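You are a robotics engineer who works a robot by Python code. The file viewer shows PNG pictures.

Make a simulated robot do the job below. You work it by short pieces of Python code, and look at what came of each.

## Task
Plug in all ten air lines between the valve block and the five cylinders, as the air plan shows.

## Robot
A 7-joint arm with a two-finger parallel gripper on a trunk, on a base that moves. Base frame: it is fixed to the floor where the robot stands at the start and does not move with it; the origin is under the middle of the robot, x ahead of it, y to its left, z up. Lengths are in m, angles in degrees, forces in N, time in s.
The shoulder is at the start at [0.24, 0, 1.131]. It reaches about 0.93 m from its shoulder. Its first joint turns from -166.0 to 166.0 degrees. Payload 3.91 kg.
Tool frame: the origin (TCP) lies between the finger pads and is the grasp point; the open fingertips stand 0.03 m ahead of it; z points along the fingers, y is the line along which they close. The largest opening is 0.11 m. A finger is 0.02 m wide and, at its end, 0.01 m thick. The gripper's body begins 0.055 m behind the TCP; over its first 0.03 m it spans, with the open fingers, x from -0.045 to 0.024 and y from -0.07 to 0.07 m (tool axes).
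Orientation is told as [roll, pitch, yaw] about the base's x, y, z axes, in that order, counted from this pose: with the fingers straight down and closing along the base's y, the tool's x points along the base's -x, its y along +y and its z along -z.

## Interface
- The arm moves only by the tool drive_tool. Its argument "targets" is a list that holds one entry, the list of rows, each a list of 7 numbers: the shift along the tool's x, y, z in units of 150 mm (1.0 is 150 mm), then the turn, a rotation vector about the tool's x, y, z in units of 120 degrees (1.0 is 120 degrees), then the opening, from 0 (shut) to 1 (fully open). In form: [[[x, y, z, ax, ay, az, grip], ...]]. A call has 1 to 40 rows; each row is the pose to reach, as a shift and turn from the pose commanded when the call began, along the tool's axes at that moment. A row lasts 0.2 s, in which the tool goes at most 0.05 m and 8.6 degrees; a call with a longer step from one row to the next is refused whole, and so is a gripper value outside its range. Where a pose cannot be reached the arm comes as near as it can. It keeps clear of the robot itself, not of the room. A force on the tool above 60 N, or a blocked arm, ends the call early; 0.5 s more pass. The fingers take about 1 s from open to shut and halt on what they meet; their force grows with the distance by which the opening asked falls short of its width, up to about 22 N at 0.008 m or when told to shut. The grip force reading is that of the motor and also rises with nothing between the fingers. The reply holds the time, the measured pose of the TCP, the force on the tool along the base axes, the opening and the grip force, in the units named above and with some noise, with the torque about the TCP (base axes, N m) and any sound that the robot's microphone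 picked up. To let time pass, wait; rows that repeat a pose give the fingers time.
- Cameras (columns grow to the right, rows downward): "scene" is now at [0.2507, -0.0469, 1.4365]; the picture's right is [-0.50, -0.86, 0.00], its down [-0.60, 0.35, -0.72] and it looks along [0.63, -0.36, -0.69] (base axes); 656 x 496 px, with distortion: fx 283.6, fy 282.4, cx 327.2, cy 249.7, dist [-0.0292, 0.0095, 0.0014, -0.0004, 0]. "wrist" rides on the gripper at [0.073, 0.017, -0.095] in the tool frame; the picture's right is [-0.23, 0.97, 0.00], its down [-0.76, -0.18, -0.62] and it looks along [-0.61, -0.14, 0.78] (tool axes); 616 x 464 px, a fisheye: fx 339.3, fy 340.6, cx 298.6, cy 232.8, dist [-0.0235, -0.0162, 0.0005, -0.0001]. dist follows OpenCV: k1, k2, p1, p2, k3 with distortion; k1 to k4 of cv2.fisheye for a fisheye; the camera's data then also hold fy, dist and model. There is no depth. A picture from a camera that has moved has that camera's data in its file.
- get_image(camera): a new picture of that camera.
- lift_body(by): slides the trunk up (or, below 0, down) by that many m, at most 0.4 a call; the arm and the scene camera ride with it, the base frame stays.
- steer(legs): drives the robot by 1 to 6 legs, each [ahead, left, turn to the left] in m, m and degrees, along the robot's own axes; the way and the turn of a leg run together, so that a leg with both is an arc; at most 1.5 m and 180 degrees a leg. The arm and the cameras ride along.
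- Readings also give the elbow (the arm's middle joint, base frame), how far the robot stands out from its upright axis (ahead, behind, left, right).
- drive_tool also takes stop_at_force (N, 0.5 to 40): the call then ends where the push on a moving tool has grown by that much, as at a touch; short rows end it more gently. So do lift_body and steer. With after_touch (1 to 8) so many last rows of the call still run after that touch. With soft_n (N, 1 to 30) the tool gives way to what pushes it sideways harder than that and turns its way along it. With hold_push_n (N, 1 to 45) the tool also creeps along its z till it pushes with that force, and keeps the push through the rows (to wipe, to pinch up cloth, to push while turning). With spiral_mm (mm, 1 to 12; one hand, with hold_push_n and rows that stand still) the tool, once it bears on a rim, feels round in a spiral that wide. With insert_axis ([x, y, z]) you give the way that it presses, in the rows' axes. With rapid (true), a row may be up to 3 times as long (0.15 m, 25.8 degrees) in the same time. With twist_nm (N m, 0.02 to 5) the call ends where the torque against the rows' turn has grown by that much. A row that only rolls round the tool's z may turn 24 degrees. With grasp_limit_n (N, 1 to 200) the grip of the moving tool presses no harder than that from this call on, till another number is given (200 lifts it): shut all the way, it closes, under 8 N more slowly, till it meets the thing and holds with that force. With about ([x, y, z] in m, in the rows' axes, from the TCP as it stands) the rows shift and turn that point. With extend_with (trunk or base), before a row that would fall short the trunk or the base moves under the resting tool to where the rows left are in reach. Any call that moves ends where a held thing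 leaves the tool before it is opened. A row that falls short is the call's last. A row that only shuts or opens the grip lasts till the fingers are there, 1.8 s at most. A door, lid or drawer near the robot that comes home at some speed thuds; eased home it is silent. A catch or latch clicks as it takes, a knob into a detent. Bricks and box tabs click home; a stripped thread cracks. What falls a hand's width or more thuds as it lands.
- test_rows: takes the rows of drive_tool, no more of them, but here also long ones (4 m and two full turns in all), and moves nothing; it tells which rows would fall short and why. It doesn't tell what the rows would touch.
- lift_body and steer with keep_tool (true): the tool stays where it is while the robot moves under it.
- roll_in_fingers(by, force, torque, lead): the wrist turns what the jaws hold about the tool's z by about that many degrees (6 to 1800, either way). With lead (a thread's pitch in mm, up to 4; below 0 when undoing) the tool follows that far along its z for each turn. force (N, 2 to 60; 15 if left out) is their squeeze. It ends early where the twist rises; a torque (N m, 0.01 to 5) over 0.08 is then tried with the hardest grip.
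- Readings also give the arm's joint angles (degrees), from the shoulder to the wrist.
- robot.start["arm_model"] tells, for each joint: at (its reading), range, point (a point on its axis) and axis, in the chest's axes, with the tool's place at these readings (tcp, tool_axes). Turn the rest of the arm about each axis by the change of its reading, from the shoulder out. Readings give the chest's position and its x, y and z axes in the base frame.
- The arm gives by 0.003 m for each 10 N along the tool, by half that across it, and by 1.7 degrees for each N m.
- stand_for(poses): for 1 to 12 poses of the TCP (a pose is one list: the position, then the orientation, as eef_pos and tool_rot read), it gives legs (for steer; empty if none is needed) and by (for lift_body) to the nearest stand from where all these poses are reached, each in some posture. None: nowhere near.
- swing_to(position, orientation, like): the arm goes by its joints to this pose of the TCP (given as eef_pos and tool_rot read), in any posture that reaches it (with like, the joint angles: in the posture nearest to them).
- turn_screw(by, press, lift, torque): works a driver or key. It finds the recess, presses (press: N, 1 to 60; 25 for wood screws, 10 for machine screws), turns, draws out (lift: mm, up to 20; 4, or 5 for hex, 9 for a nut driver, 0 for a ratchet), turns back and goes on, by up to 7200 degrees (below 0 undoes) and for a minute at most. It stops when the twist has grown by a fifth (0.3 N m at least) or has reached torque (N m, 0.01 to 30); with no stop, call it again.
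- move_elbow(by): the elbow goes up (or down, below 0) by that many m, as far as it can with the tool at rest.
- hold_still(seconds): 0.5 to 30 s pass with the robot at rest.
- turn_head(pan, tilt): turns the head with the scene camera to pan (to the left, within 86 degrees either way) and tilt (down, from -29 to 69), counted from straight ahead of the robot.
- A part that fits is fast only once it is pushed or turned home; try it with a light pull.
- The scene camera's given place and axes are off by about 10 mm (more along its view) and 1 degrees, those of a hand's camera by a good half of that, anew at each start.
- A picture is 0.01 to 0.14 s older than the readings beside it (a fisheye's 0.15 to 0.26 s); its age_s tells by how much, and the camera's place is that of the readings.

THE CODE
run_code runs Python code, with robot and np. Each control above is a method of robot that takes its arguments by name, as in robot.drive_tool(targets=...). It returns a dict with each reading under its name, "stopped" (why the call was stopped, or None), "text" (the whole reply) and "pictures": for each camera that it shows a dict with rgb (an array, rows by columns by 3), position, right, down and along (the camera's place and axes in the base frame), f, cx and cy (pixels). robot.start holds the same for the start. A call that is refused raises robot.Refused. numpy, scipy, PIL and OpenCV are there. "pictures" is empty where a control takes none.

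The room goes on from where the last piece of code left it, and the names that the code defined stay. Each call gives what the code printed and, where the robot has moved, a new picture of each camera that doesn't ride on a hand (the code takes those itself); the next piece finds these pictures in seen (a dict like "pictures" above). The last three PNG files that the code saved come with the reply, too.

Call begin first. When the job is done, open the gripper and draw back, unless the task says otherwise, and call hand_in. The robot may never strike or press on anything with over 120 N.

Request:
begin()

```text
The code runs in /workdir/runs/start0.
time: 0.0
eef_pos: [0.6129, 0.1857, 1.2003]
tool_rot: [0.0, 0.0, 0.0]
force: [0.0, 0.0, 0.0]
torque: [-0.03, -0.02, -0.02]
opening: 0.1098
gripper_force: 0.1
joint angles: [-84.3, 111.5, 63.8, 104.0, -118.6, -108.0, -29.4]
elbow: [0.3043, 0.3245, 1.2751]
trunk travel left (down, up): [-0.646, 0.037]
robot x, y, heading: [-0.004, 0.0027, -0.0]
stands out: [0.662, 0.34, 0.398, 0.34]
chest position: [0.1395, -0.0007, 1.1306]
chest axes: [[1.0, 0.0, 0.0], [0.0, 1.0, 0.0], [0.0, 0.0, 1.0]]
head pan, tilt: [-30.1, 43.6]
at 0 s; pictures: scene
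```

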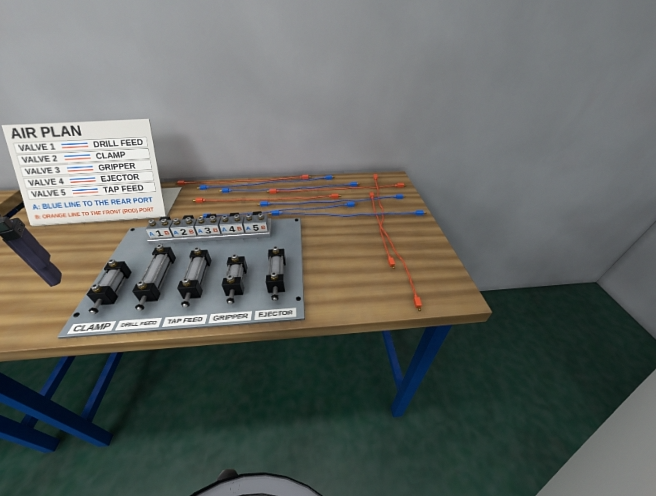

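```python
import cv2, json
from PIL import Image
print({k:(v if k not in('pictures',) else list(v.keys())) for k,v in robot.start.items()})
p=robot.start['pictures']['scene']
print({k:v for k,v in p.items() if k!='rgb'})
Image.fromarray(p['rgb']).crop((0,100,500,360)).resize((1500,780),Image.LANCZOS).save('a.png')
r=robot.get_image(camera='wrist')
print({k:v for k,v in r['pictures']['wrist'].items() if k!='rgb'})
Image.fromarray(r['pictures']['wrist']['rgb']).save('b.png')
```

```text
{'stopped': None, 'text': 'time: 0.0\neef_pos: [0.6129, 0.1857, 1.2003]\ntool_rot: [0.0, 0.0, 0.0]\nforce: [0.0, 0.0, 0.0]\ntorque: [-0.03, -0.02, -0.02]\nopening: 0.1098\ngripper_force: 0.1\njoint angles: [-84.3, 111.5, 63.8, 104.0, -118.6, -108.0, -29.4]\nelbow: [0.3043, 0.3245, 1.2751]\ntrunk travel left (down, up): [-0.646, 0.037]\nrobot x, y, heading: [-0.004, 0.0027, -0.0]\nstands out: [0.662, 0.34, 0.398, 0.34]\nchest position: [0.1395, -0.0007, 1.1306]\nchest axes: [[1.0, 0.0, 0.0], [0.0, 1.0, 0.0], [0.0, 0.0, 1.0]]\nhead pan, tilt: [-30.1, 43.6]', 'time': 0.0, 'eef_pos': [0.6129, 0.1857, 1.2003], 'tool_rot': [0.0, 0.0, 0.0], 'force': [0.0, 0.0, 0.0], 'torque': [-0.03, -0.02, -0.02], 'opening': 0.1098, 'gripper_force': 0.1, 'joint angles': [-84.3, 111.5, 63.8, 104.0, -118.6, -108.0, -29.4], 'elbow': [0.3043, 0.3245, 1.2751], 'trunk travel left (down, up)': [-0.646, 0.037], 'robot x, y, heading': [-0.004, 0.0027, -0.0], 'stands out': [0.662, 0.34, 0.398, 0.34], 'chest position': [0.1395, -0.0007, 1.1306], 'chest axes': [[1.0, 0.0, 0.0], [0.0, 1.0, 0.0], [0.0, 0.0, 1.0]], 'head pan, tilt': [-30.1, 43.6], 'pictures': ['scene', 'wrist'], 'arm_model': {'at': [-84.33, 111.53, 63.77, 104.03, -118.63, -108.02, -29.43], 'range': [[-164.0, 164.0], [-66.0, 124.0], [-147.0, 147.0], [2.0, 147.0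], [-164.0, 164.0], [-115.0, 115.0], [-172.0, 172.0]], 'point': [[0.1, 0.0, 0.1], [0.1, 0.0, 0.0], [0.1099, 0.1, 0.0396], [0.164, 0.3244, 0.1466], [0.27, 0.3002, 0.1984], [0.4728, 0.1859, 0.2743], [0.4728, 0.1859, 0.2043]], 'axis': [[0.0, 0.0, -1.0], [0.9951, -0.0988, 0.0], [0.0919, 0.9257, 0.367], [0.4724, 0.2839, -0.8344], [0.8282, -0.4669, 0.3099], [-0.4911, -0.8711, -0.0002], [0.0006, -0.0001, -1.0]], 'slides': [False, False, False, False, False, False, False], 'tcp': [0.4729, 0.1859, 0.0693], 'tool_axes': [[-1.0, -0.0003, -0.0006], [-0.0003, 1.0, -0.0001], [0.0006, -0.0001, -1.0]]}}
{'position': array([ 0.2507, -0.0469,  1.4365]), 'right': array([-0.5021, -0.8648,  0.    ]), 'down': array([-0.5961,  0.3461, -0.7245]), 'along': array([ 0.6266, -0.3638, -0.6893]), 'f': 283.6, 'cx': 327.2, 'cy': 249.7, 'fy': 282.4, 'dist': array([-0.0292,  0.0095,  0.0014, -0.0004,  0.    ]), 'model': 'radial', 'age_s': 0.048}
{'position': array([0.5414, 0.2037, 1.2946]), 'right': array([2.273e-01, 9.738e-01, 6.000e-04]), 'down': array([ 0.761 , -0.178 ,  0.6239]), 'along': array([ 0.6076, -0.1414, -0.7815]), 'f': 339.3, 'cx': 298.6, 'cy': 232.8, 'fy': 340.6, 'dist': array([-0.0235, -0.0162,  0.0005, -0.0001]), 'model': 'fisheye', 'age_s': 0.2}
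at 0 s; pictures: a.png, b.png
```

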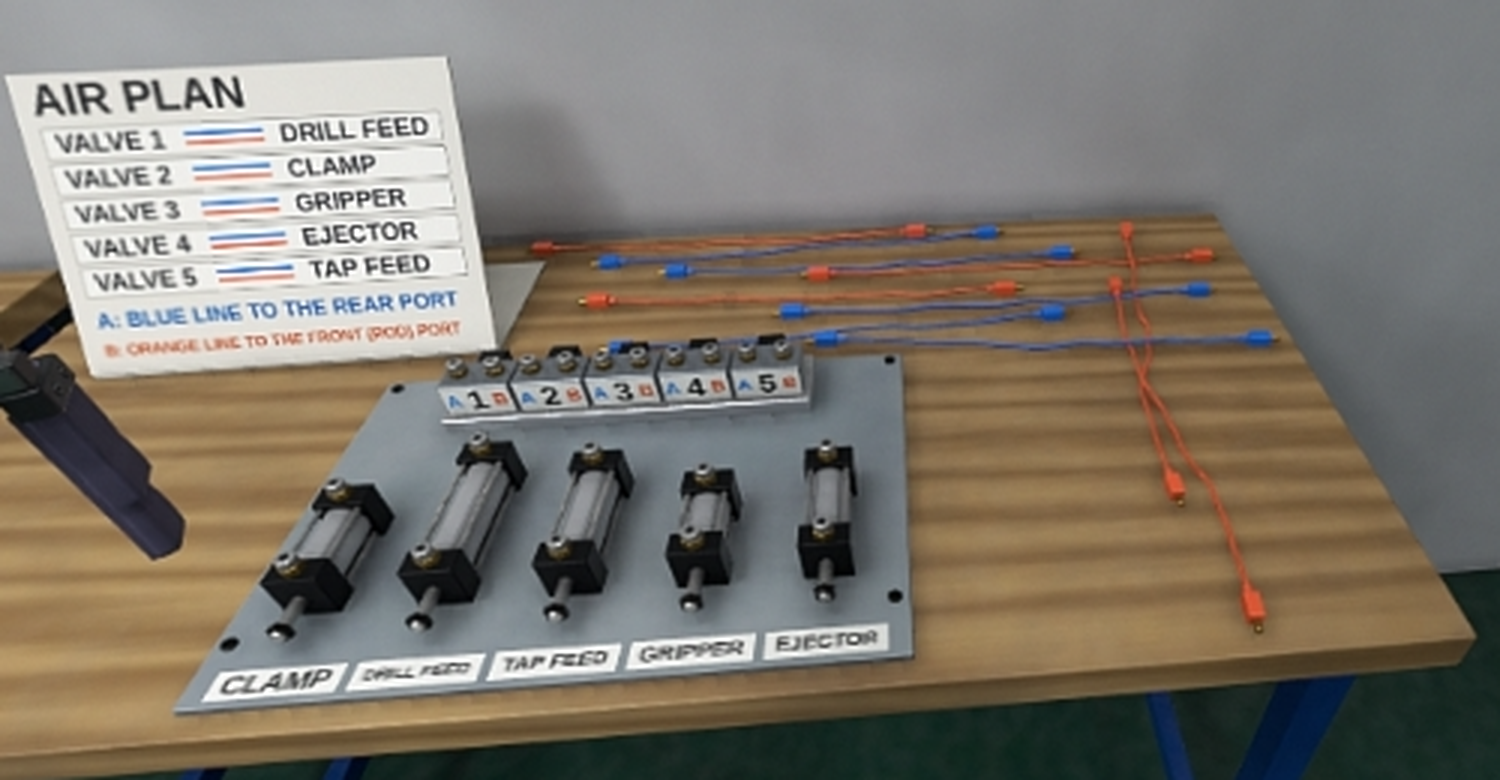

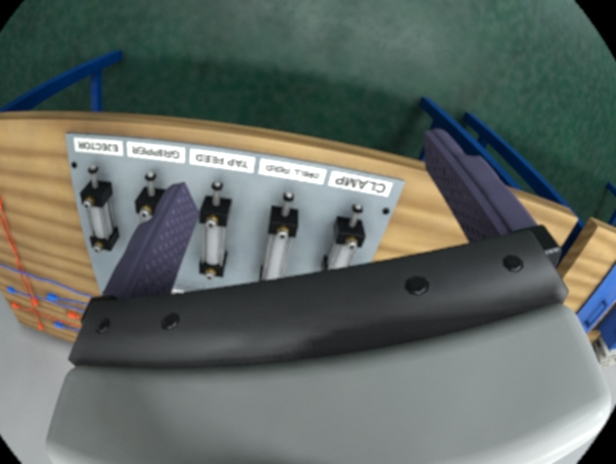

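```python
lib = r'''
import numpy as np, cv2
from PIL import Image, ImageDraw
from scipy.spatial.transform import Rotation as Rot
R0=np.diag([-1.,1.,-1.])
def rpy2R(rpy): return Rot.from_euler('xyz',rpy,degrees=True).as_matrix()@R0
def R2rpy(R): return Rot.from_matrix(R@R0.T).as_euler('xyz',degrees=True)
def Kof(p): return np.array([[p['f'],0,p['cx']],[0,p['fy'],p['cy']],[0,0,1.]])
def camR(p):
    M=np.array([p['right'],p['down'],p['along']]).T
    U,_,V=np.linalg.svd(M); return U@V
def ray(p,uv):
    uv=np.array(uv,float).reshape(-1,1,2)
    if p['model']=='fisheye': n=cv2.fisheye.undistortPoints(uv,Kof(p),np.array(p['dist'],float))
    else: n=cv2.undistortPoints(uv,Kof(p),np.array(p['dist'],float))
    n=n.reshape(-1,2); d=np.c_[n,np.ones(len(n))]@camR(p).T
    d/=np.linalg.norm(d,axis=1)[:,None]
    return d if len(d)>1 else d[0]
def proj(p,X):
    X=np.array(X,float); one=X.ndim==1; X=X.reshape(-1,3)
    c=(X-np.array(p['position']))@camR(p)
    if p['model']=='fisheye':
        r=np.hypot(c[:,0],c[:,1]); th=np.arctan2(r,c[:,2]); k=p['dist']
        td=th*(1+k[0]*th**2+k[1]*th**4+k[2]*th**6+k[3]*th**8)
        s=td/np.maximum(r,1e-12)
        uv=np.c_[p['f']*c[:,0]*s+p['cx'],p['fy']*c[:,1]*s+p['cy']]
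    else:
        uv=cv2.projectPoints(c.reshape(-1,1,3),np.zeros(3),np.zeros(3),Kof(p),np.array(p['dist'],float))[0].reshape(-1,2)
    return uv[0] if one else uv
def onz(p,uv,z):
    d=ray(p,uv); o=np.array(p['position'])
    if d.ndim==1: return o+d*(z-o[2])/d[2]
    return o+d*((z-o[2])/d[:,2])[:,None]
def tri(obs):
    A=np.zeros((3,3)); b=np.zeros(3)
    for p,uv in obs:
        d=ray(p,uv); M=np.eye(3)-np.outer(d,d); A+=M; b+=M@np.array(p['position'])
    X=np.linalg.solve(A,b)
    return X,[np.round(proj(p,X)-np.array(uv),1) for p,uv in obs]
def crop(p,box,s,name,grid=True,marks=None):
    rgb=p['rgb'] if isinstance(p,dict) else p
    x0,y0,x1,y1=[int(v) for v in box]
    im=Image.fromarray(rgb).crop((x0,y0,x1,y1)).resize((int((x1-x0)*s),int((y1-y0)*s)),Image.BICUBIC)
    d=ImageDraw.Draw(im)
    if grid:
        st=10 if s>=5 else (20 if s>=2.5 else 50)
        for x in range((x0//st+1)*st,x1,st):
            X=(x-x0+.5)*s; d.line([X,0,X,8],fill='yellow'); d.text((X-8,9),str(x),fill='yellow')
        for y in range((y0//st+1)*st,y1,st):
            Y=(y-y0+.5)*s; d.line([0,Y,8,Y],fill='yellow'); d.text((10,Y-5),str(y),fill='yellow')
    if marks is not None:
        for m in marks:
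            X=(m[0]-x0+.5)*s;Y=(m[1]-y0+.5)*s
            d.line([X-5,Y,X+5,Y],fill='lime'); d.line([X,Y-5,X,Y+5],fill='lime')
    if name: im.save(name)
    return im
'''
open('lib.py','w').write(lib); exec(lib)
np.set_printoptions(precision=4,suppress=True,linewidth=150)
ps=robot.start['pictures']['scene']; pw=r['pictures']['wrist']
for a,b in [((59,337),(405,180)),((304,319),(66,133)),((76,315),(386,211)),((298,298),(74,164))]:
    print(tri([(ps,a),(pw,b)]))
```

```text
(array([0.798 , 0.2973, 0.8916]), [array([-0.5,  0.8]), array([-0.6,  1. ])])
(array([ 0.593 , -0.1837,  0.8688]), [array([ 0. , -0.5]), array([ 0.2, -0.6])])
(array([0.8412, 0.2653, 0.8961]), [array([-0.1,  0.2]), array([-0.1,  0.3])])
(array([ 0.6478, -0.1952,  0.8745]), [array([-0. ,  0.4]), array([-0.2,  0.6])])
at 0 s; pictures: none, as the robot has not moved
```

```python
z=0.87
pts={'tblFR':(491,311),'tblBR':(405,171),'tblF':(0,352),'brdFL':(59,337),'brdFR':(304,319),'brdBR':(301,218),'brdBL':(130,227),
'o1a':(180,182),'o1b':(305,177),'b1a':(203,187),'b1b':(329,177),'b2a':(225,190),'b2b':(353,184),'o2a':(272,191),'o2b':(400,185),'o3a':(199,200),'o3b':(335,196),'b3a':(264,203),'b3b':(399,196),'b4a':(207,215),'b4b':(350,204),'b5a':(275,212),'b5b':(420,212),'o4a':(375,176),'o4b':(417,301),'o5a':(371,195),'o5b':(391,261),'signL':(30,225),'signR':(165,215),'signB':(181,187)}
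A=onz(ps,pts['tblFR'],z);B=onz(ps,pts['tblF'],z); e=(B-A)/np.linalg.norm(B-A); print('left dir',e,np.degrees(np.arctan2(e[1],e[0]))-90)
f=np.array([e[1],-e[0],0])
for k,v in pts.items():
    X=onz(ps,v,z); print(k,X,'  table frame',round(X@f,3),round(X@e,3))
```

```text
left dir [0.4174 0.9087 0.    ] -24.66813056857545
tblFR [ 0.3865 -0.5766  0.87  ]   table frame 0.592 -0.363
tblBR [ 1.0142 -0.8619  0.87  ]   table frame 1.281 -0.36
tblF [0.8426 0.4164 0.87  ]   table frame 0.592 0.73
brdFL [0.8214 0.3101 0.87  ]   table frame 0.617 0.625
brdFR [ 0.5912 -0.1828  0.87  ]   table frame 0.614 0.081
brdBR [ 0.9403 -0.3477  0.87  ]   table frame 1.0 0.077
brdBL [1.176  0.1476 0.87  ]   table frame 1.007 0.625
o1a [ 1.3909 -0.0412  0.87  ]   table frame 1.281 0.543
o1b [ 1.1756 -0.4815  0.87  ]   table frame 1.269 0.053
b1a [ 1.3055 -0.1114  0.87  ]   table frame 1.233 0.444
b1b [ 1.1275 -0.5643  0.87  ]   table frame 1.26 -0.042
b2a [ 1.2407 -0.1784  0.87  ]   table frame 1.202 0.356
b2b [ 1.0346 -0.6169  0.87  ]   table frame 1.198 -0.129
o2a [ 1.1442 -0.3282  0.87  ]   table frame 1.177 0.179
o2b [ 0.9385 -0.7695  0.87  ]   table frame 1.174 -0.308
o3a [ 1.2215 -0.079   0.87  ]   table frame 1.143 0.438
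o3b [ 0.9971 -0.513   0.87  ]   table frame 1.12 -0.05
b3a [ 1.0845 -0.2739  0.87  ]   table frame 1.1 0.204
b3b [ 0.8808 -0.7149  0.87  ]   table frame 1.099 -0.282
b4a [ 1.1146 -0.083   0.87  ]   table frame 1.047 0.39
b4b [ 0.9271 -0.5319  0.87  ]   table frame 1.064 -0.096
b5a [ 1.0147 -0.2866  0.87  ]   table frame 1.042 0.163
b5b [ 0.7689 -0.7114  0.87  ]   table frame 0.996 -0.326
o4a [ 1.0423 -0.7284  0.87  ]   table frame 1.251 -0.227
o4b [ 0.498 -0.444  0.87 ]   table frame 0.638 -0.196
o5a [ 0.9371 -0.6303  0.87  ]   table frame 1.115 -0.182
o5b [ 0.6368 -0.4766  0.87  ]   table frame 0.778 -0.167
signL [1.3573 0.4343 0.87  ]   table frame 1.052 0.961
signR [1.1873 0.0402 0.87  ]   table frame 1.062 0.532
signB [ 1.3492 -0.0381  0.87  ]   table frame 1.242 0.528
at 0 s; pictures: none, as the robot has not moved
```

```python
ims=[]
for pan,tilt in [(-75,55),(-10,69),(50,45),(-25,45)]:
    r=robot.turn_head(pan=pan,tilt=tilt)
    p=r['pictures'].get('scene') or robot.get_image(camera='scene')['pictures']['scene']
    ims.append(p['rgb'])
Image.fromarray(np.vstack([np.hstack(ims[:2]),np.hstack(ims[2:])])).save('a.png')
print(r['text'])
```

```text
time: 6.8
eef_pos: [0.6129, 0.1856, 1.2003]
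tool_rot: [0.0, 0.0, 0.0]
force: [0.0, -0.5, -0.2]
torque: [0.02, 0.0, -0.03]
opening: 0.1098
gripper_force: 0.0
joint angles: [-84.3, 111.5, 63.8, 104.0, -118.6, -108.0, -29.4]
elbow: [0.3043, 0.3245, 1.2751]
trunk travel left (down, up): [-0.646, 0.037]
robot x, y, heading: [-0.004, 0.0027, -0.0]
stands out: [0.662, 0.34, 0.398, 0.34]
chest position: [0.1395, -0.0007, 1.1306]
chest axes: [[1.0, 0.0, 0.0], [0.0, 1.0, 0.0], [0.0, 0.0, 1.0]]
head pan, tilt: [-24.9, 45.1]
at 7 s; pictures: scene, a.png
```

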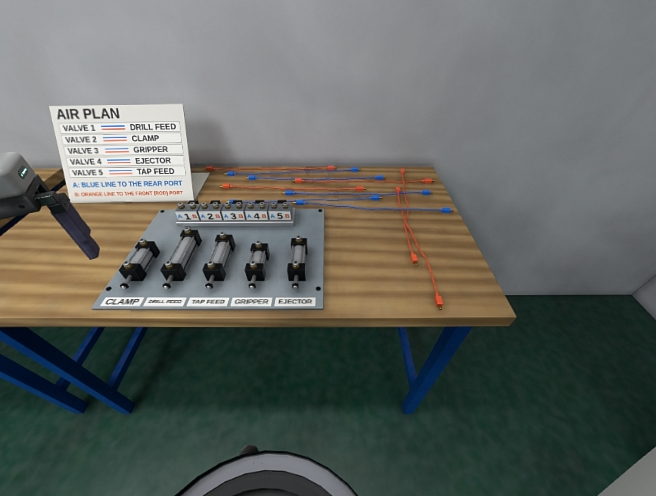

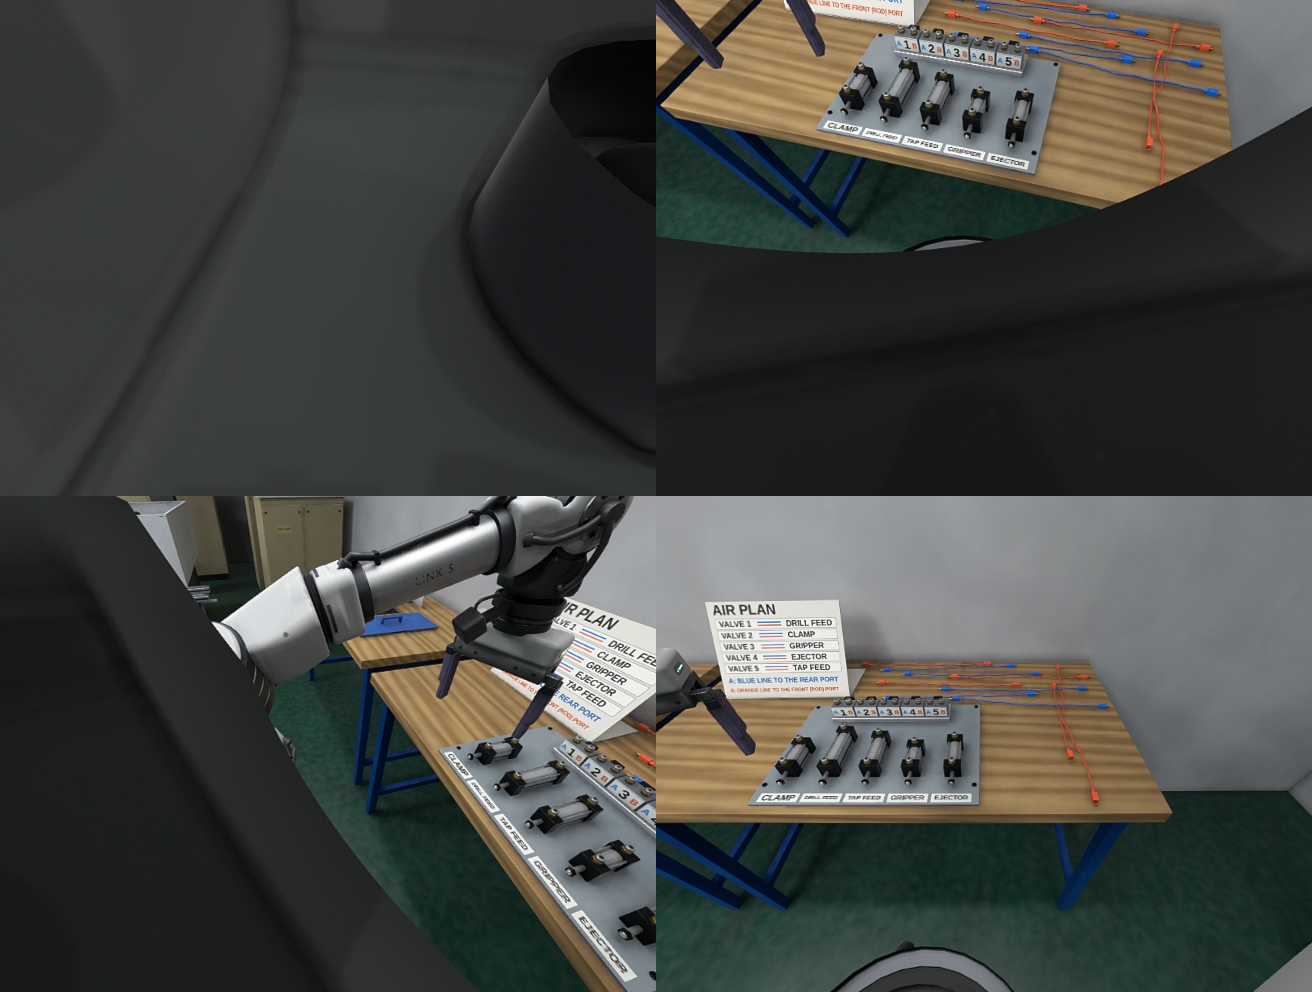

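```python
lib2 = r'''
ST={}
def upd(r):
    ST['r']=r; ST['p']=np.array(r['eef_pos']); ST['R']=rpy2R(r['tool_rot']); ST['F']=np.array(r['force']); ST['o']=r['opening']
    return r
def brief(r):
    s='t %.0f pos %s rot %s F %s T %s open %.4f gf %.1f q %s'%(r['time'],r['eef_pos'],r['tool_rot'],r['force'],r['torque'],r['opening'],r['gripper_force'],r['joint angles'])
    if r.get('stopped'): s+=' STOPPED: '+str(r['stopped'])
    known=('time','eef_pos','tool_rot','force','torque','opening','gripper_force','joint angles','elbow','trunk travel','robot x','stands out','chest','head pan')
    ex=[l for l in r['text'].split('\n') if not l.startswith(known)]
    if ex: s+=' | '+' / '.join(ex)
    return s
def rowsto(P0,Ra,P,Rb,g,step=0.035,astep=7.0,g0=None):
    dp=Ra.T@(np.array(P)-P0); rv=Rot.from_matrix(Ra.T@Rb).as_rotvec(degrees=True)
    n=max(1,int(np.ceil(max(np.linalg.norm(dp)/step,np.linalg.norm(rv)/astep))))
    return [list(dp*k/n/0.15)+list(rv*k/n/120)+[g] for k in range(1,n+1)]
def snap(cam='wrist',wait=True):
    if wait: robot.hold_still(seconds=0.5)
    r=upd(robot.get_image(camera=cam)); p=dict(r['pictures'][cam]); p['tp']=ST['p'].copy(); p['tR']=ST['R'].copy(); return p
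'''
open('lib2.py','w').write(lib2); exec(lib2)
r=robot.steer(legs=[[0,0,-24.7],[0.17,0.2,0]])
upd(r); print(r['text'])
r=robot.turn_head(pan=0,tilt=48)
```

```text
time: 10.6
eef_pos: [0.8726, 0.0227, 1.1989]
tool_rot: [-0.1, -0.1, -24.7]
force: [0.3, -0.3, -0.3]
torque: [0.01, -0.03, 0.03]
opening: 0.1098
gripper_force: 0.1
joint angles: [-84.3, 111.5, 63.8, 104.0, -118.6, -108.0, -29.4]
elbow: [0.6491, 0.2753, 1.2793]
trunk travel left (down, up): [-0.646, 0.037]
robot x, y, heading: [0.2385, 0.1115, -24.8]
stands out: [0.662, 0.34, 0.399, 0.34]
chest position: [0.3646, 0.0517, 1.1305]
chest axes: [[0.9084, -0.4181, -0.0002], [0.4181, 0.9084, -0.0002], [0.0003, 0.0001, 1.0]]
head pan, tilt: [-24.9, 45.1]
at 12 s; pictures: scene
```

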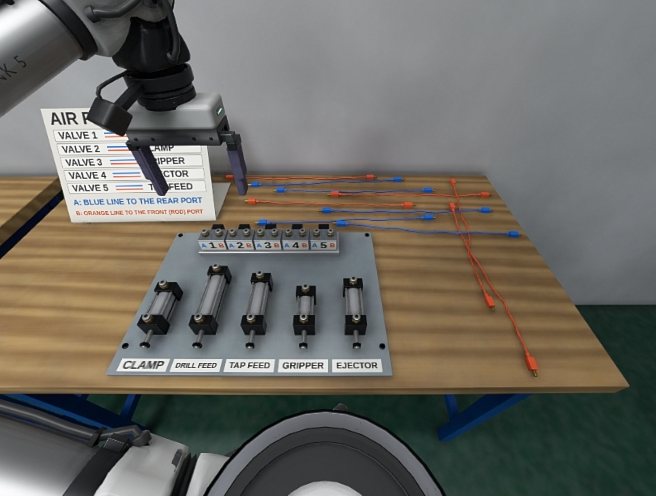

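```python
lib3 = r'''
TH=-24.7
RT=Rot.from_euler('z',TH,degrees=True).as_matrix()
def W(p): return np.array(p,float)@RT.T     # table -> base
def T(p): return np.array(p,float)@RT       # base -> table
def TR(yaw=0,pitch=0,roll=0): return RT@Rot.from_euler('xyz',[roll,pitch,yaw],degrees=True).as_matrix()@R0
G={'g':1.0}
def go(P,R=None,g=None,step=0.035,astep=7.0,hold=0,quiet=False,**kw):
    if R is None: R=ST['R']
    if g is None: g=G['g']
    G['g']=g
    while True:
        rows=rowsto(ST['p'],ST['R'],P,R,g,step,astep)
        last=len(rows)+hold<=40
        rows=rows+[rows[-1]]*hold if last else rows[:36]
        r=upd(robot.drive_tool(targets=[rows],**kw))
        if last or r['stopped']: break
    e=np.linalg.norm(ST['p']-P); ea=np.degrees(Rot.from_matrix(ST['R'].T@R).magnitude())
    if not quiet or r['stopped'] or e>0.004 or ea>2: print('go err %.4f %.1f T%s'%(e,ea,T(ST['p'])),brief(r))
    return r
def test(P,R,g=1):
    rows=rowsto(ST['p'],ST['R'],P,R,g,0.1,20)
    return robot.test_rows(targets=[rows])['text']
'''
open('lib3.py','w').write(lib3); exec(lib3)
print(T(ST['p']))
V=[]
for P in [(0.80,0.35,1.06),(0.92,0.35,1.04)]:
    go(W(P),TR())
    V.append(snap())
Image.fromarray(np.hstack([v['rgb'] for v in V])).resize((1848,696),Image.BICUBIC).save('a.png')
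```

```text
[0.7833 0.3853 1.1989]
go err 0.0033 0.1 T[0.7983 0.3498 1.0628] t 13 pos [0.8714, -0.0158, 1.0628] rot [-0.1, -0.1, -24.7] F [1.5, -1.5, -0.1] T [-0.01, 0.01, 0.01] open 0.1098 gf 0.0 q [-81.7, 102.6, 76.4, 116.7, -107.4, -96.1, -37.5] | joints allow a turn about the tool's z of: [210.0, -80.0]
Traceback (most recent call last):
  File "code6", line 31, in <module>
    V.append(snap())
             ~~~~^^
KeyError: 'eef_pos'
at 14 s; pictures: scene
```

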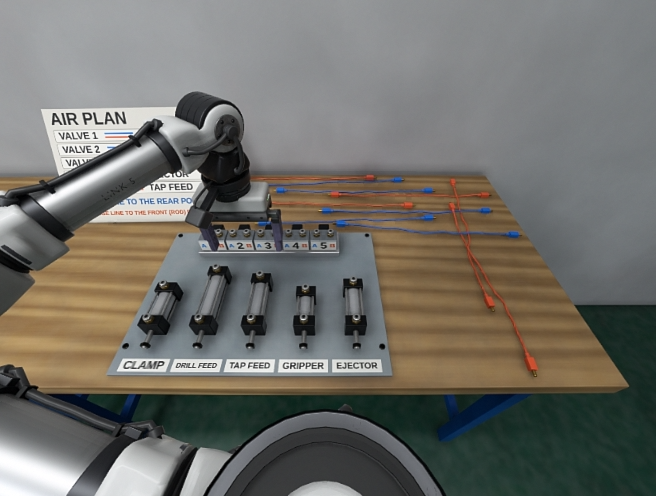

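```python
def snap(cam='wrist',wait=0.5):
    if wait: upd(robot.hold_still(seconds=wait))
    r=robot.get_image(camera=cam); p=dict(r['pictures'][cam]); p['tp']=ST['p'].copy(); p['tR']=ST['R'].copy(); return p
V=[]
V.append(snap()); print(T(ST['p']))
go(W((0.92,0.35,1.04)),TR())
V.append(snap()); print(T(ST['p']))
Image.fromarray(np.hstack([v['rgb'] for v in V])).resize((1848,696),Image.BICUBIC).save('a.png')
```

```text
[0.7984 0.3498 1.063 ]
go err 0.0045 0.1 T[0.9206 0.349  1.0357] t 16 pos [0.9822, -0.0676, 1.0357] rot [-0.1, 0.0, -24.7] F [0.9, 0.5, -0.9] T [-0.01, 0.0, 0.0] open 0.1098 gf 0.1 q [-64.2, 101.5, 84.4, 93.6, -101.9, -94.8, -30.5] | joints allow a turn about the tool's z of: [200.0, -150.0]
[0.9209 0.3488 1.0361]
at 16 s; pictures: scene, a.png
```

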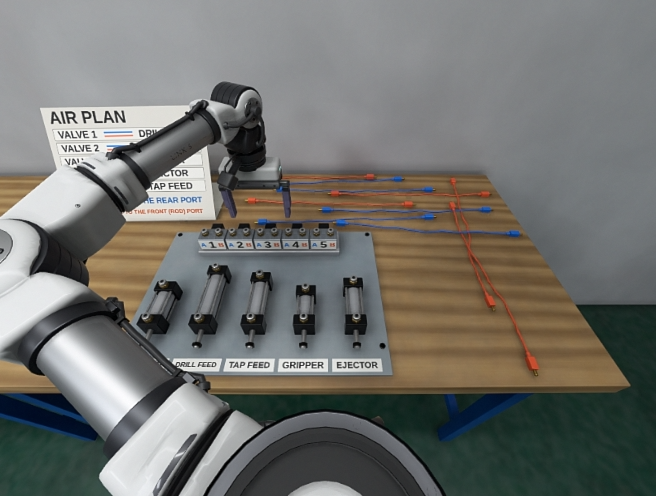

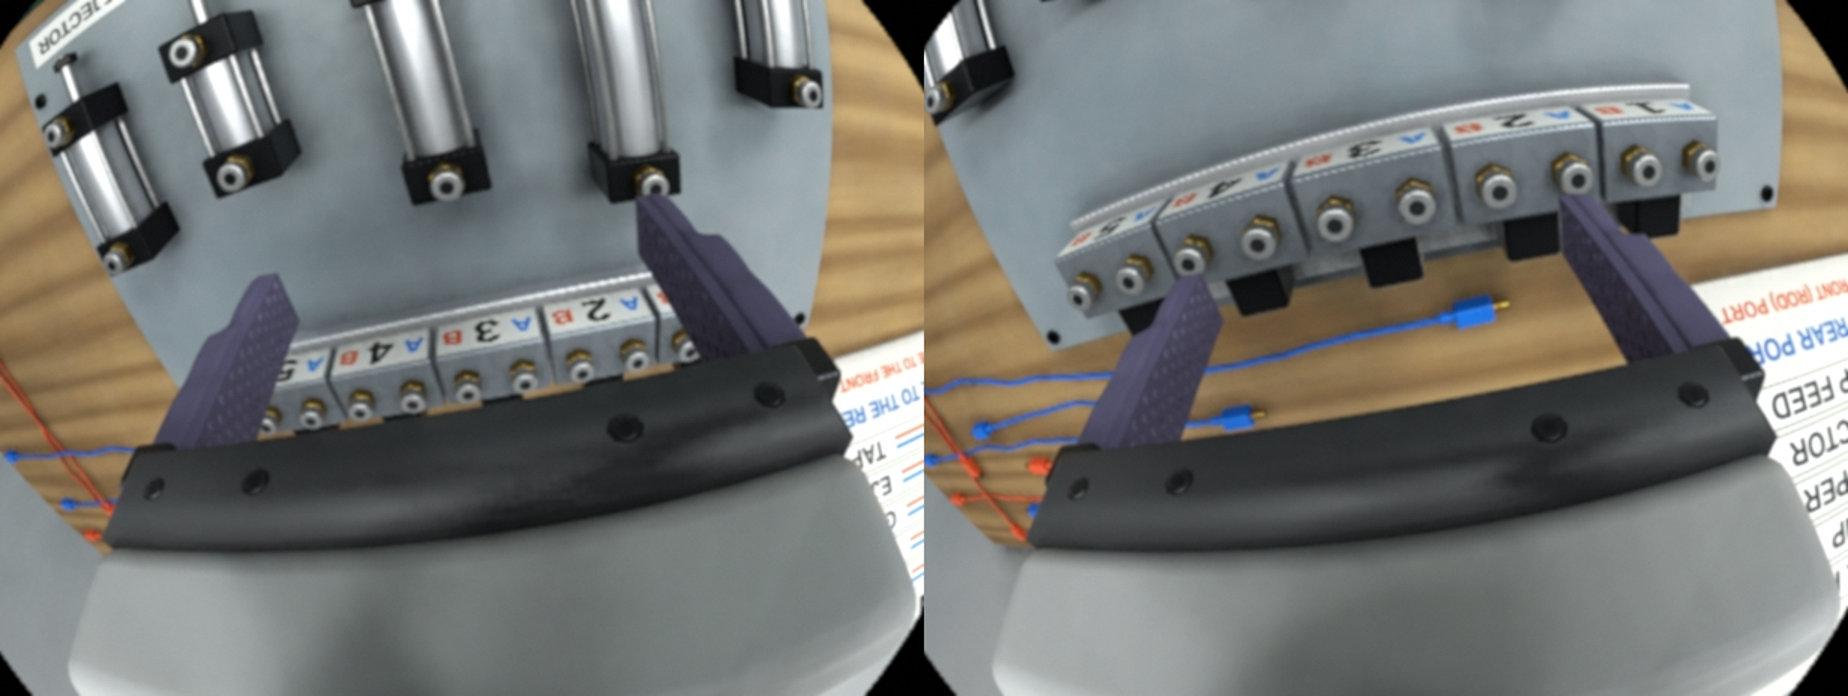

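```python
i2={'1B':(1645,170),'2A':(1577,178),'2B':(1499,191),'3A':(1417,207),'3B':(1335,225),'4A':(1259,244),'4B':(1189,262),'5A':(1130,280),'5B':(1079,298)}
i1={'1B':(687,352),'2A':(637,361),'2B':(582,372),'3A':(525,383),'3B':(467,394),'4A':(413,403),'4B':(360,411),'5A':(311,419),'5B':(268,426)}
for k in i1:
    X,e=tri([(V[0],np.array(i1[k])/1.5-.17),(V[1],np.array(i2[k])/1.5-[616.17,.17])]); print(k,T(X),e)
X,e=tri([(V[0],np.array((116,264))/1.5),(V[1],np.array((932,99))/1.5-[616,0])]); print('ej rear',T(X),e)
ps=seen['scene']
for k,uv in {'clR':(163,284),'clF':(146,319),'drR':(213,268),'drF':(196,319),'taR':(259,274),'taF':(250,319),'grR':(305,288),'grF':(303,317),'ejR':(351,280),'ejF':(354,318)}.items():
    print(k,T(onz(ps,uv,0.93)))
crop(V[1],(180,60,480,260),5,'a.png')
crop(ps,(120,200,400,380),5,'b.png')
```

```text
1B [0.9257 0.4656 0.943 ] [array([-0.1, -0. ]), array([0.1, 0. ])]
2A [0.9266 0.4339 0.9412] [array([-0.3, -0. ]), array([0.4, 0. ])]
2B [0.9275 0.4002 0.9407] [array([-0.5,  0. ]), array([ 0.7, -0. ])]
3A [0.9279 0.3662 0.9408] [array([-0.6,  0.1]), array([ 0.8, -0.2])]
3B [0.9278 0.332  0.9418] [array([-0.3,  0.1]), array([ 0.4, -0.1])]
4A [0.928  0.2989 0.9417] [array([-0.6,  0.3]), array([ 0.9, -0.4])]
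4B [0.9272 0.2654 0.9423] [array([-0.6,  0.4]), array([ 0.9, -0.6])]
5A [0.9274 0.2322 0.9426] [array([-0.4,  0.3]), array([ 0.6, -0.4])]
5B [0.9272 0.2002 0.9441] [array([-0.8,  0.8]), array([ 1.1, -1. ])]
ej rear [0.7926 0.1558 0.9379] [array([-0.9,  0.9]), array([ 1. , -0.9])]
clR [0.7782 0.5506 0.93  ]
clF [0.695  0.5522 0.93  ]
drR [0.8218 0.4542 0.93  ]
drF [0.6952 0.4537 0.93  ]
taR [0.8047 0.3481 0.93  ]
taF [0.6954 0.3484 0.93  ]
grR [0.7676 0.2453 0.93  ]
grF [0.6996 0.2458 0.93  ]
ejR [0.7881 0.1474 0.93  ]
ejF [0.6972 0.1468 0.93  ]
at 16 s; pictures: a.png, b.png
```

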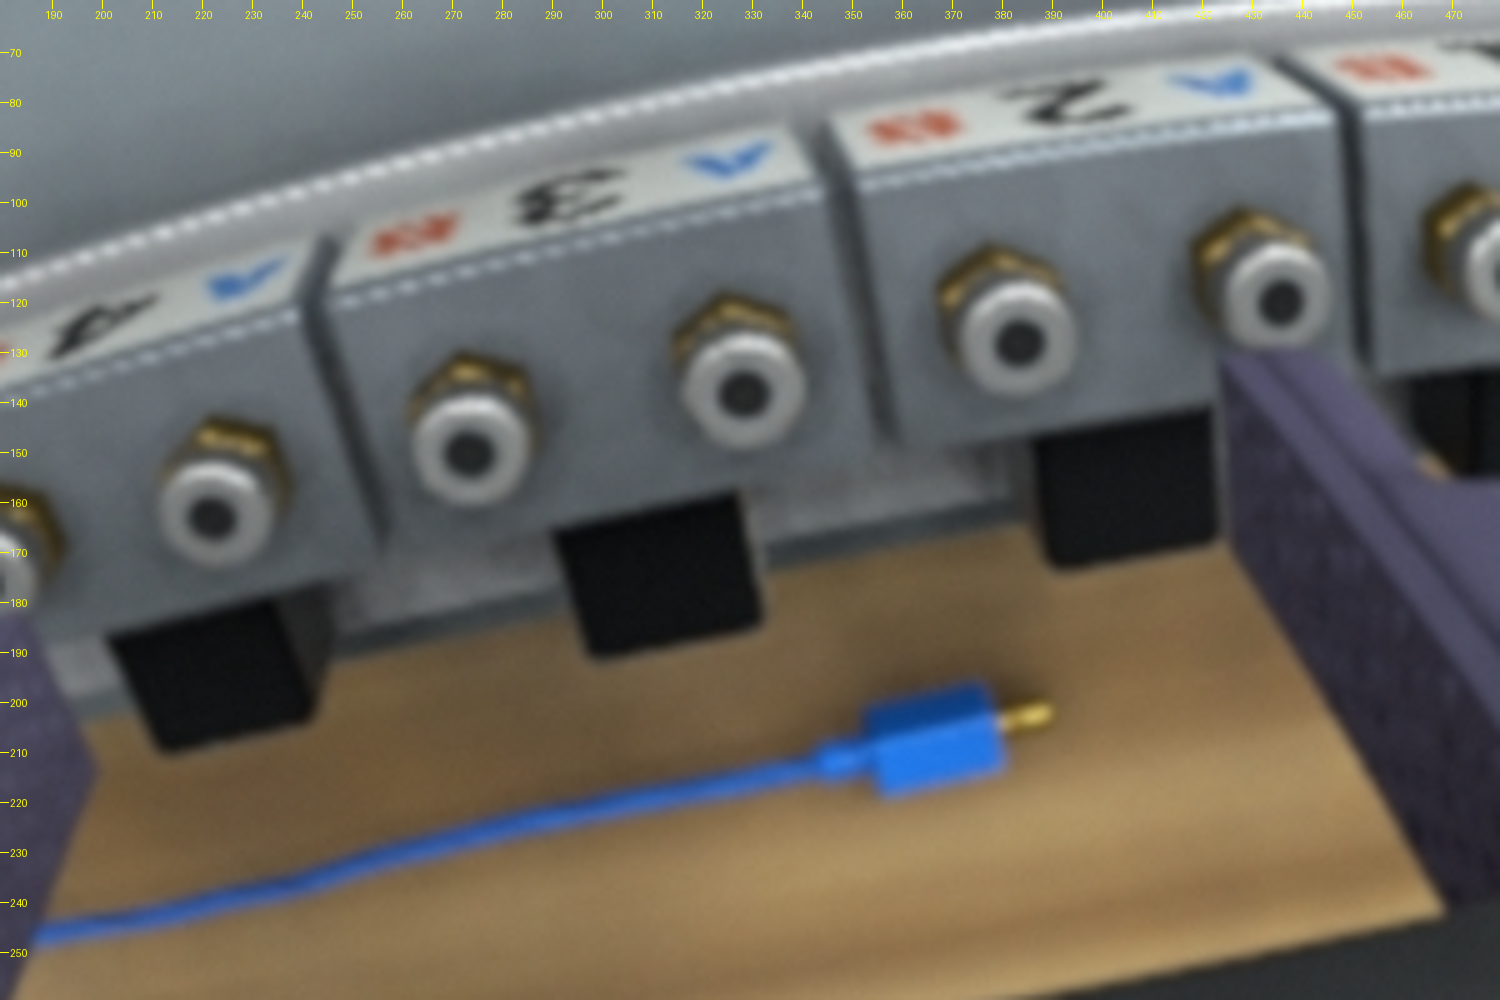

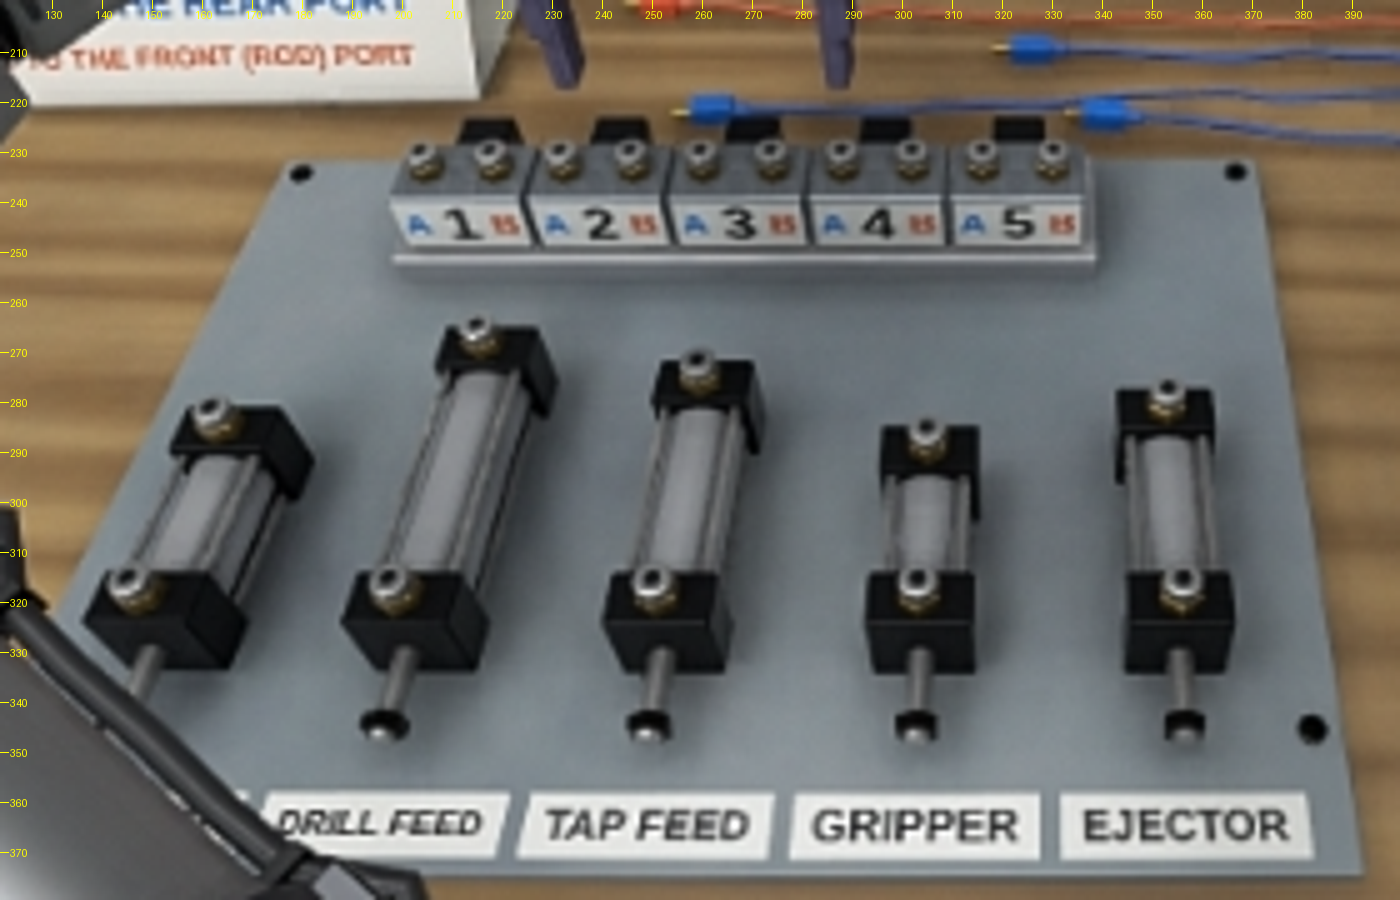

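```python
def tipgo(tip,R,**kw): return go(W(tip)-R[:,2]*0.03,R,**kw)
print(TR(0,-30)[:,2]@RT)
views=[((0.92,0.27,1.0),(0,0,0)),((0.90,0.40,1.02),(0,-25,0)),((0.92,0.30,1.0),(0,-35,0)),((0.80,0.22,1.0),(0,-35,0)),((0.78,0.36,1.0),(0,-30,0)),((0.78,0.50,1.0),(0,-30,0)),((0.78,0.50,1.0),(0,0,0)),((0.77,0.36,1.0),(0,0,0)),((0.77,0.2,1.0),(0,0,0))]
for tip,(y,p_,r_) in views:
    tipgo(tip,TR(y,p_,r_),quiet=True); V.append(snap()); print(T(ST['p']),ST['r']['joint angles'],T(ST['r']['elbow']),ST['r']['chest position'])
def sheet(vs,name,n=3,s=1):
    ims=[v['rgb'] for v in vs]
    while len(ims)%n: ims.append(np.zeros_like(ims[0]))
    im=Image.fromarray(np.vstack([np.hstack(ims[i:i+n]) for i in range(0,len(ims),n)]))
    if s!=1: im=im.resize((int(im.width*s),int(im.height*s)),Image.BICUBIC)
    im.save(name)
sheet(V[2:],'a.png')
```

```text
[ 0.5   -0.    -0.866]
[0.9206 0.2707 1.0323] [-57.8, 101.7, 84.7, 97.6, -102.6, -94.1, -40.8] [0.6264 0.4799 1.2053] [0.3653, 0.0522, 1.1293]
[0.8844 0.3989 1.046 ] [-85.1, 96.6, 78.5, 114.5, -87.9, -76.1, -31.5] [0.4763 0.5516 1.1768] [0.3653, 0.0521, 1.1295]
[0.9035 0.3002 1.0268] [-78.2, 94.8, 81.9, 125.4, -71.7, -70.3, -51.6] [0.5159 0.5442 1.1646] [0.3653, 0.0522, 1.1294]
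go err 0.0115 0.5 T[0.7921 0.2268 1.0241] t 23 pos [0.8144, -0.1249, 1.0241] rot [0.5, -34.7, -24.9] F [-0.5, 0.2, 0.0] T [0.01, 0.01, 0.0] open 0.1098 gf 0.1 q [-80.1, 96.8, 78.2, 146.8, -71.0, -78.3, -70.6] | out of reach, approached as far as the arm can: row 5 (row 5: joint 4 at its end (1 is at the shoulder); short by 0.011 m and 0.0 degrees) / joints allow a turn about the tool's z of: [110.0, -120.0]
[0.7923 0.2269 1.024 ] [-80.1, 96.8, 78.2, 146.7, -71.1, -78.3, -70.4] [0.5079 0.5428 1.1811] [0.3653, 0.0521, 1.1297]
[0.7653 0.3619 1.0254] [-103.1, 90.4, 78.2, 141.0, -80.9, -73.5, -40.3] [0.3618 0.5559 1.1538] [0.3638, 0.0524, 1.142]
[0.7658 0.4983 1.0259] [-111.1, 87.3, 78.6, 124.7, -87.3, -71.9, -14.1] [0.3134 0.5462 1.1317] [0.3638, 0.0524, 1.142]
[0.7813 0.5004 1.0311] [-93.6, 99.4, 83.2, 107.2, -100.7, -93.2, -14.3] [0.421  0.5538 1.2062] [0.3647, 0.0528, 1.144]
[0.7688 0.362  1.0289] [-87.2, 102.1, 81.7, 123.1, -104.7, -90.7, -37.3] [0.4612 0.5498 1.2232] [0.3647, 0.0528, 1.1441]
[0.7718 0.199  1.0304] [-67.3, 106.2, 81.9, 129.3, -107.6, -85.7, -62.7] [0.5742 0.5016 1.2489] [0.365, 0.0522, 1.144]
at 33 s; pictures: scene, a.png
```

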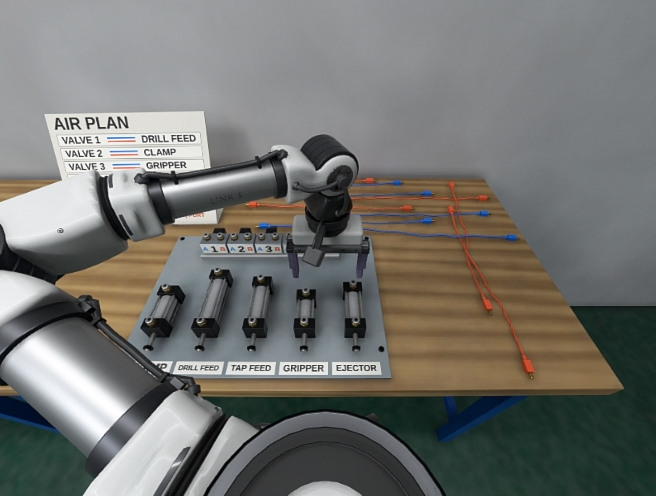

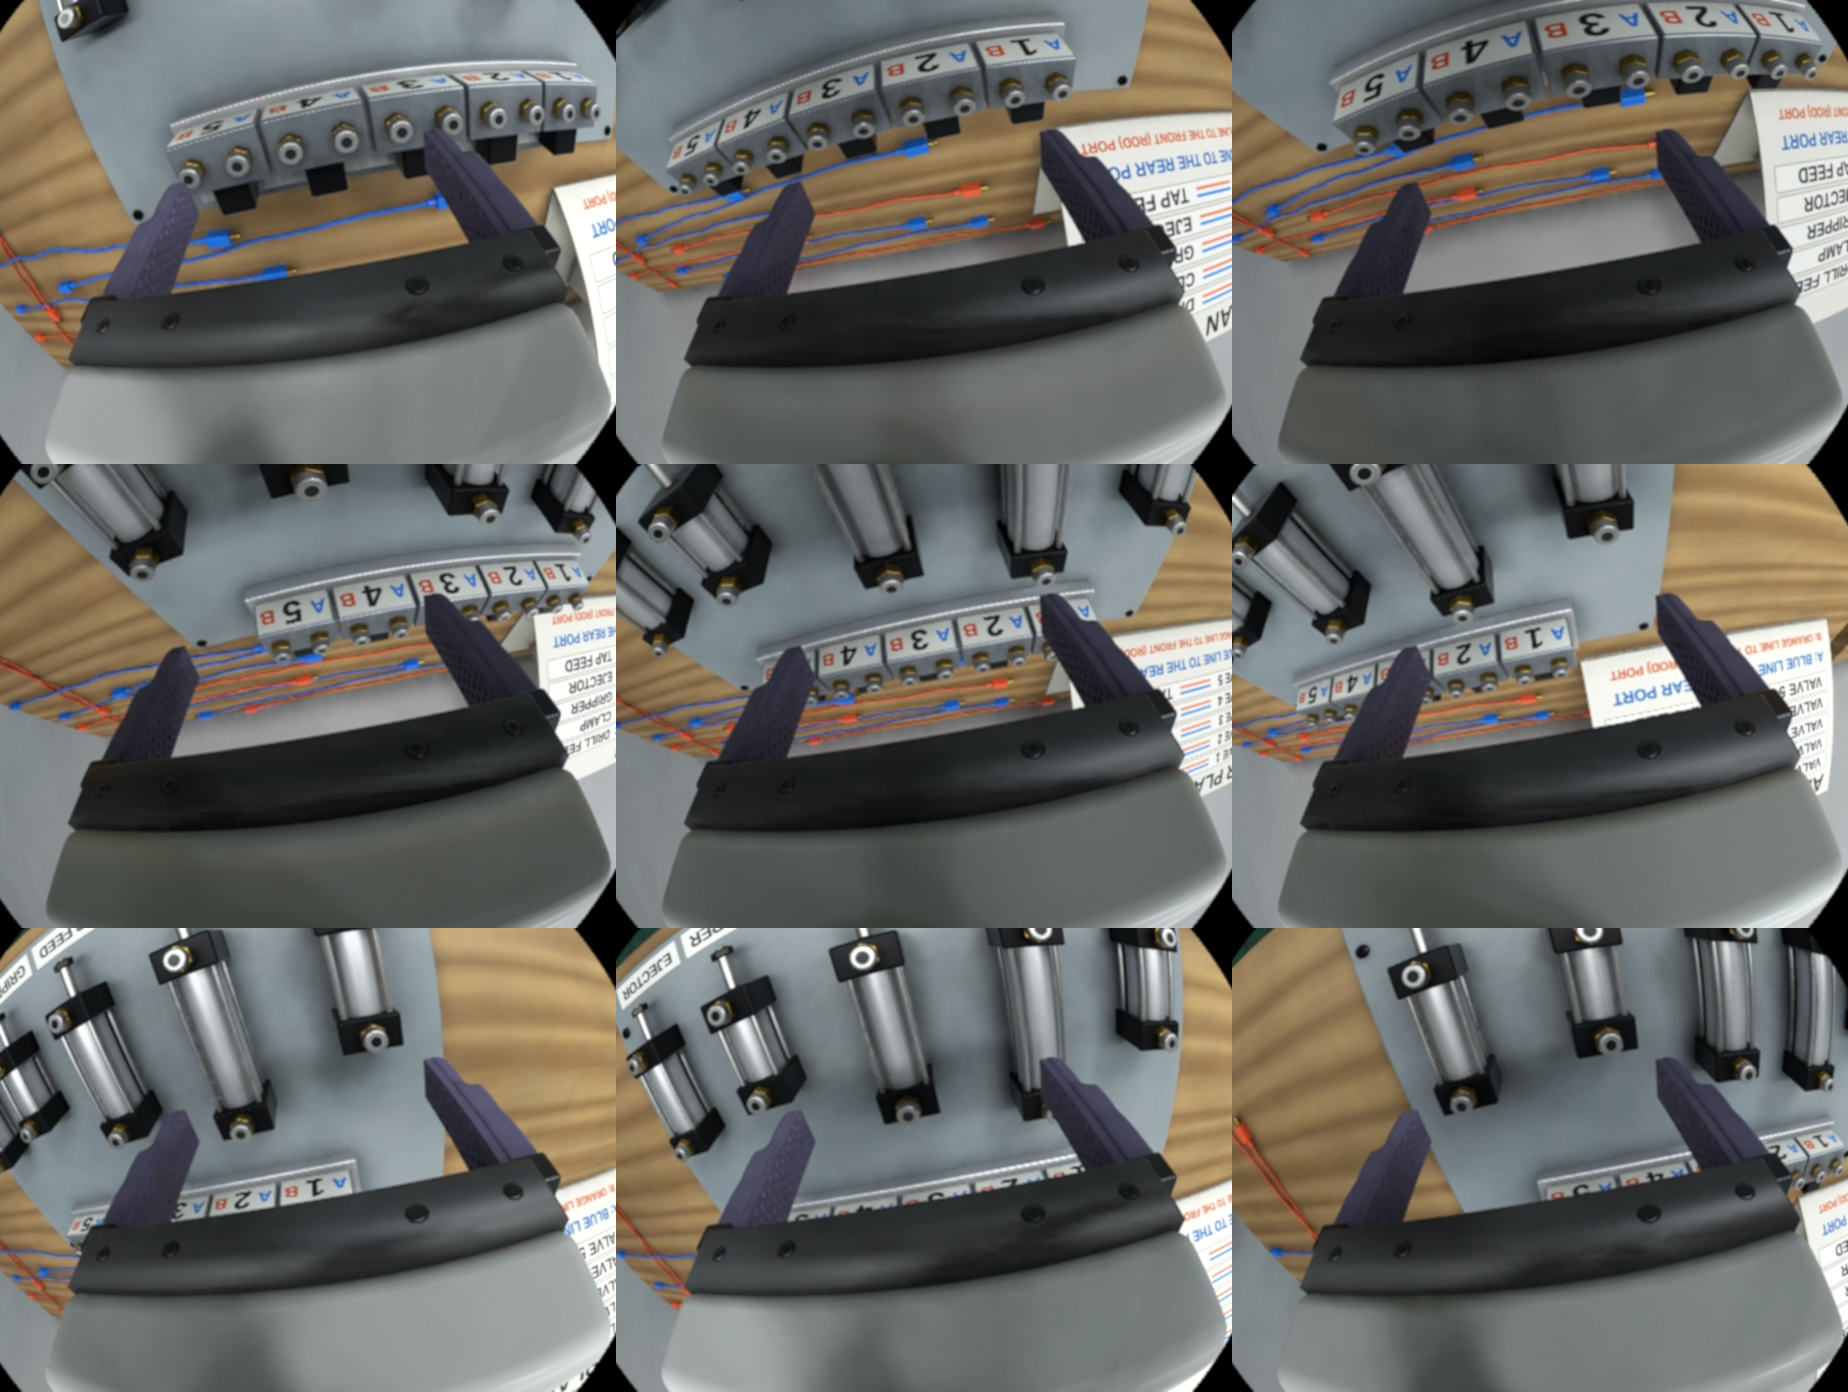

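```python
n0=len(V)
views=[((0.71,0.2,1.0),(0,0,0)),((0.71,0.35,1.0),(0,0,0)),((0.71,0.5,1.0),(0,0,0)),((0.74,0.45,1.0),(-80,0,0)),((0.74,0.30,1.0),(-80,0,0)),((0.74,0.15,1.0),(-80,-20,0)),((0.9,0.25,1.0),(-70,-20,0)),((0.9,0.3,1.02),(0,0,0)),((0.88,0.33,1.0),(60,0,0)),((0.76,0.30,1.0),(70,0,0)),((0.76,0.5,1.0),(80,-20,0)),((0.9,0.42,1.0),(60,-20,0))]
for tip,(y,p_,r_) in views:
    tipgo(tip,TR(y,p_,r_),quiet=True); V.append(snap()); print(T(ST['p']),ST['r']['joint angles'],T(ST['r']['elbow']))
sheet(V[n0:],'a.png')
```

```text
[0.7083 0.1993 1.0297] [-73.6, 106.5, 77.7, 140.0, -109.9, -84.9, -66.9] [0.5392 0.5174 1.2537]
[0.7107 0.3481 1.0313] [-94.9, 99.8, 77.6, 133.6, -105.4, -92.1, -39.7] [0.4124 0.5548 1.2132]
[0.7078 0.5022 1.0301] [-104.9, 97.5, 79.9, 117.3, -101.3, -95.3, -14.3] [0.3518 0.5519 1.1971]
[0.7415 0.4516 1.0285] [-96.6, 92.9, 77.7, 119.2, -98.6, -99.3, 56.5] [0.3998 0.5616 1.1691]
[0.7416 0.2983 1.0291] [-83.2, 96.2, 76.6, 132.1, -103.7, -95.7, 29.8] [0.4867 0.5517 1.1933]
go err 0.0044 0.2 T[0.7362 0.1569 1.0259] t 45 pos [0.7344, -0.1651, 1.0259] rot [0.0, -19.8, -104.7] F [-0.4, 0.5, -0.9] T [0.02, -0.01, 0.0] open 0.1098 gf 0.0 q [-72.7, 89.1, 74.8, 137.9, -105.4, -81.5, 13.7] | joints allow a turn about the tool's z of: [160.0, -170.0]
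[0.7362 0.1568 1.0257] [-72.7, 89.0, 74.9, 137.9, -105.4, -81.5, 13.8] [0.5499 0.5322 1.1469]
[0.8976 0.2615 1.0308] [-68.2, 88.5, 77.8, 106.9, -102.3, -84.8, 30.3] [0.5781 0.5226 1.1447]
[0.8992 0.3022 1.052 ] [-63.6, 103.1, 85.0, 101.3, -103.3, -92.4, -38.2] [0.5955 0.4969 1.2339]
[0.8805 0.3287 1.0285] [-69.1, 105.5, 89.8, 105.0, -105.2, -86.1, -95.5] [0.5667 0.5085 1.2469]
go err 0.0040 0.3 T[0.757  0.3023 1.0315] t 55 pos [0.8141, -0.0417, 1.0315] rot [-0.2, -0.2, 45.2] F [0.5, -0.7, 0.3] T [-0.02, -0.02, -0.01] open 0.1098 gf 0.0 q [-83.6, 106.5, 82.4, 129.5, -107.2, -85.2, -116.3] | joints allow a turn about the tool's z of: [290.0, -50.0]
[0.7574 0.3007 1.0305] [-83.4, 106.5, 82.5, 129.3, -107.4, -85.3, -116.1] [0.4825 0.5357 1.2528]
[0.7567 0.4916 1.0298] [-96.3, 106.4, 87.1, 122.1, -86.6, -89.5, -106.5] [0.4081 0.5447 1.2544]
go err 0.0047 0.4 T[0.8987 0.4088 1.0298] t 59 pos [0.9873, -0.0041, 1.0298] rot [-0.1, -20.2, 35.7] F [-0.3, -0.4, -0.5] T [0.03, 0.01, -0.01] open 0.1098 gf 0.0 q [-72.5, 104.5, 89.9, 107.2, -83.8, -87.6, -95.8] | joints allow a turn about the tool's z of: [260.0, -80.0]
[0.8985 0.4088 1.0293] [-72.7, 104.5, 89.9, 107.4, -83.6, -87.4, -95.9] [0.5463 0.5231 1.2365]
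at 59 s; pictures: scene, a.png
```

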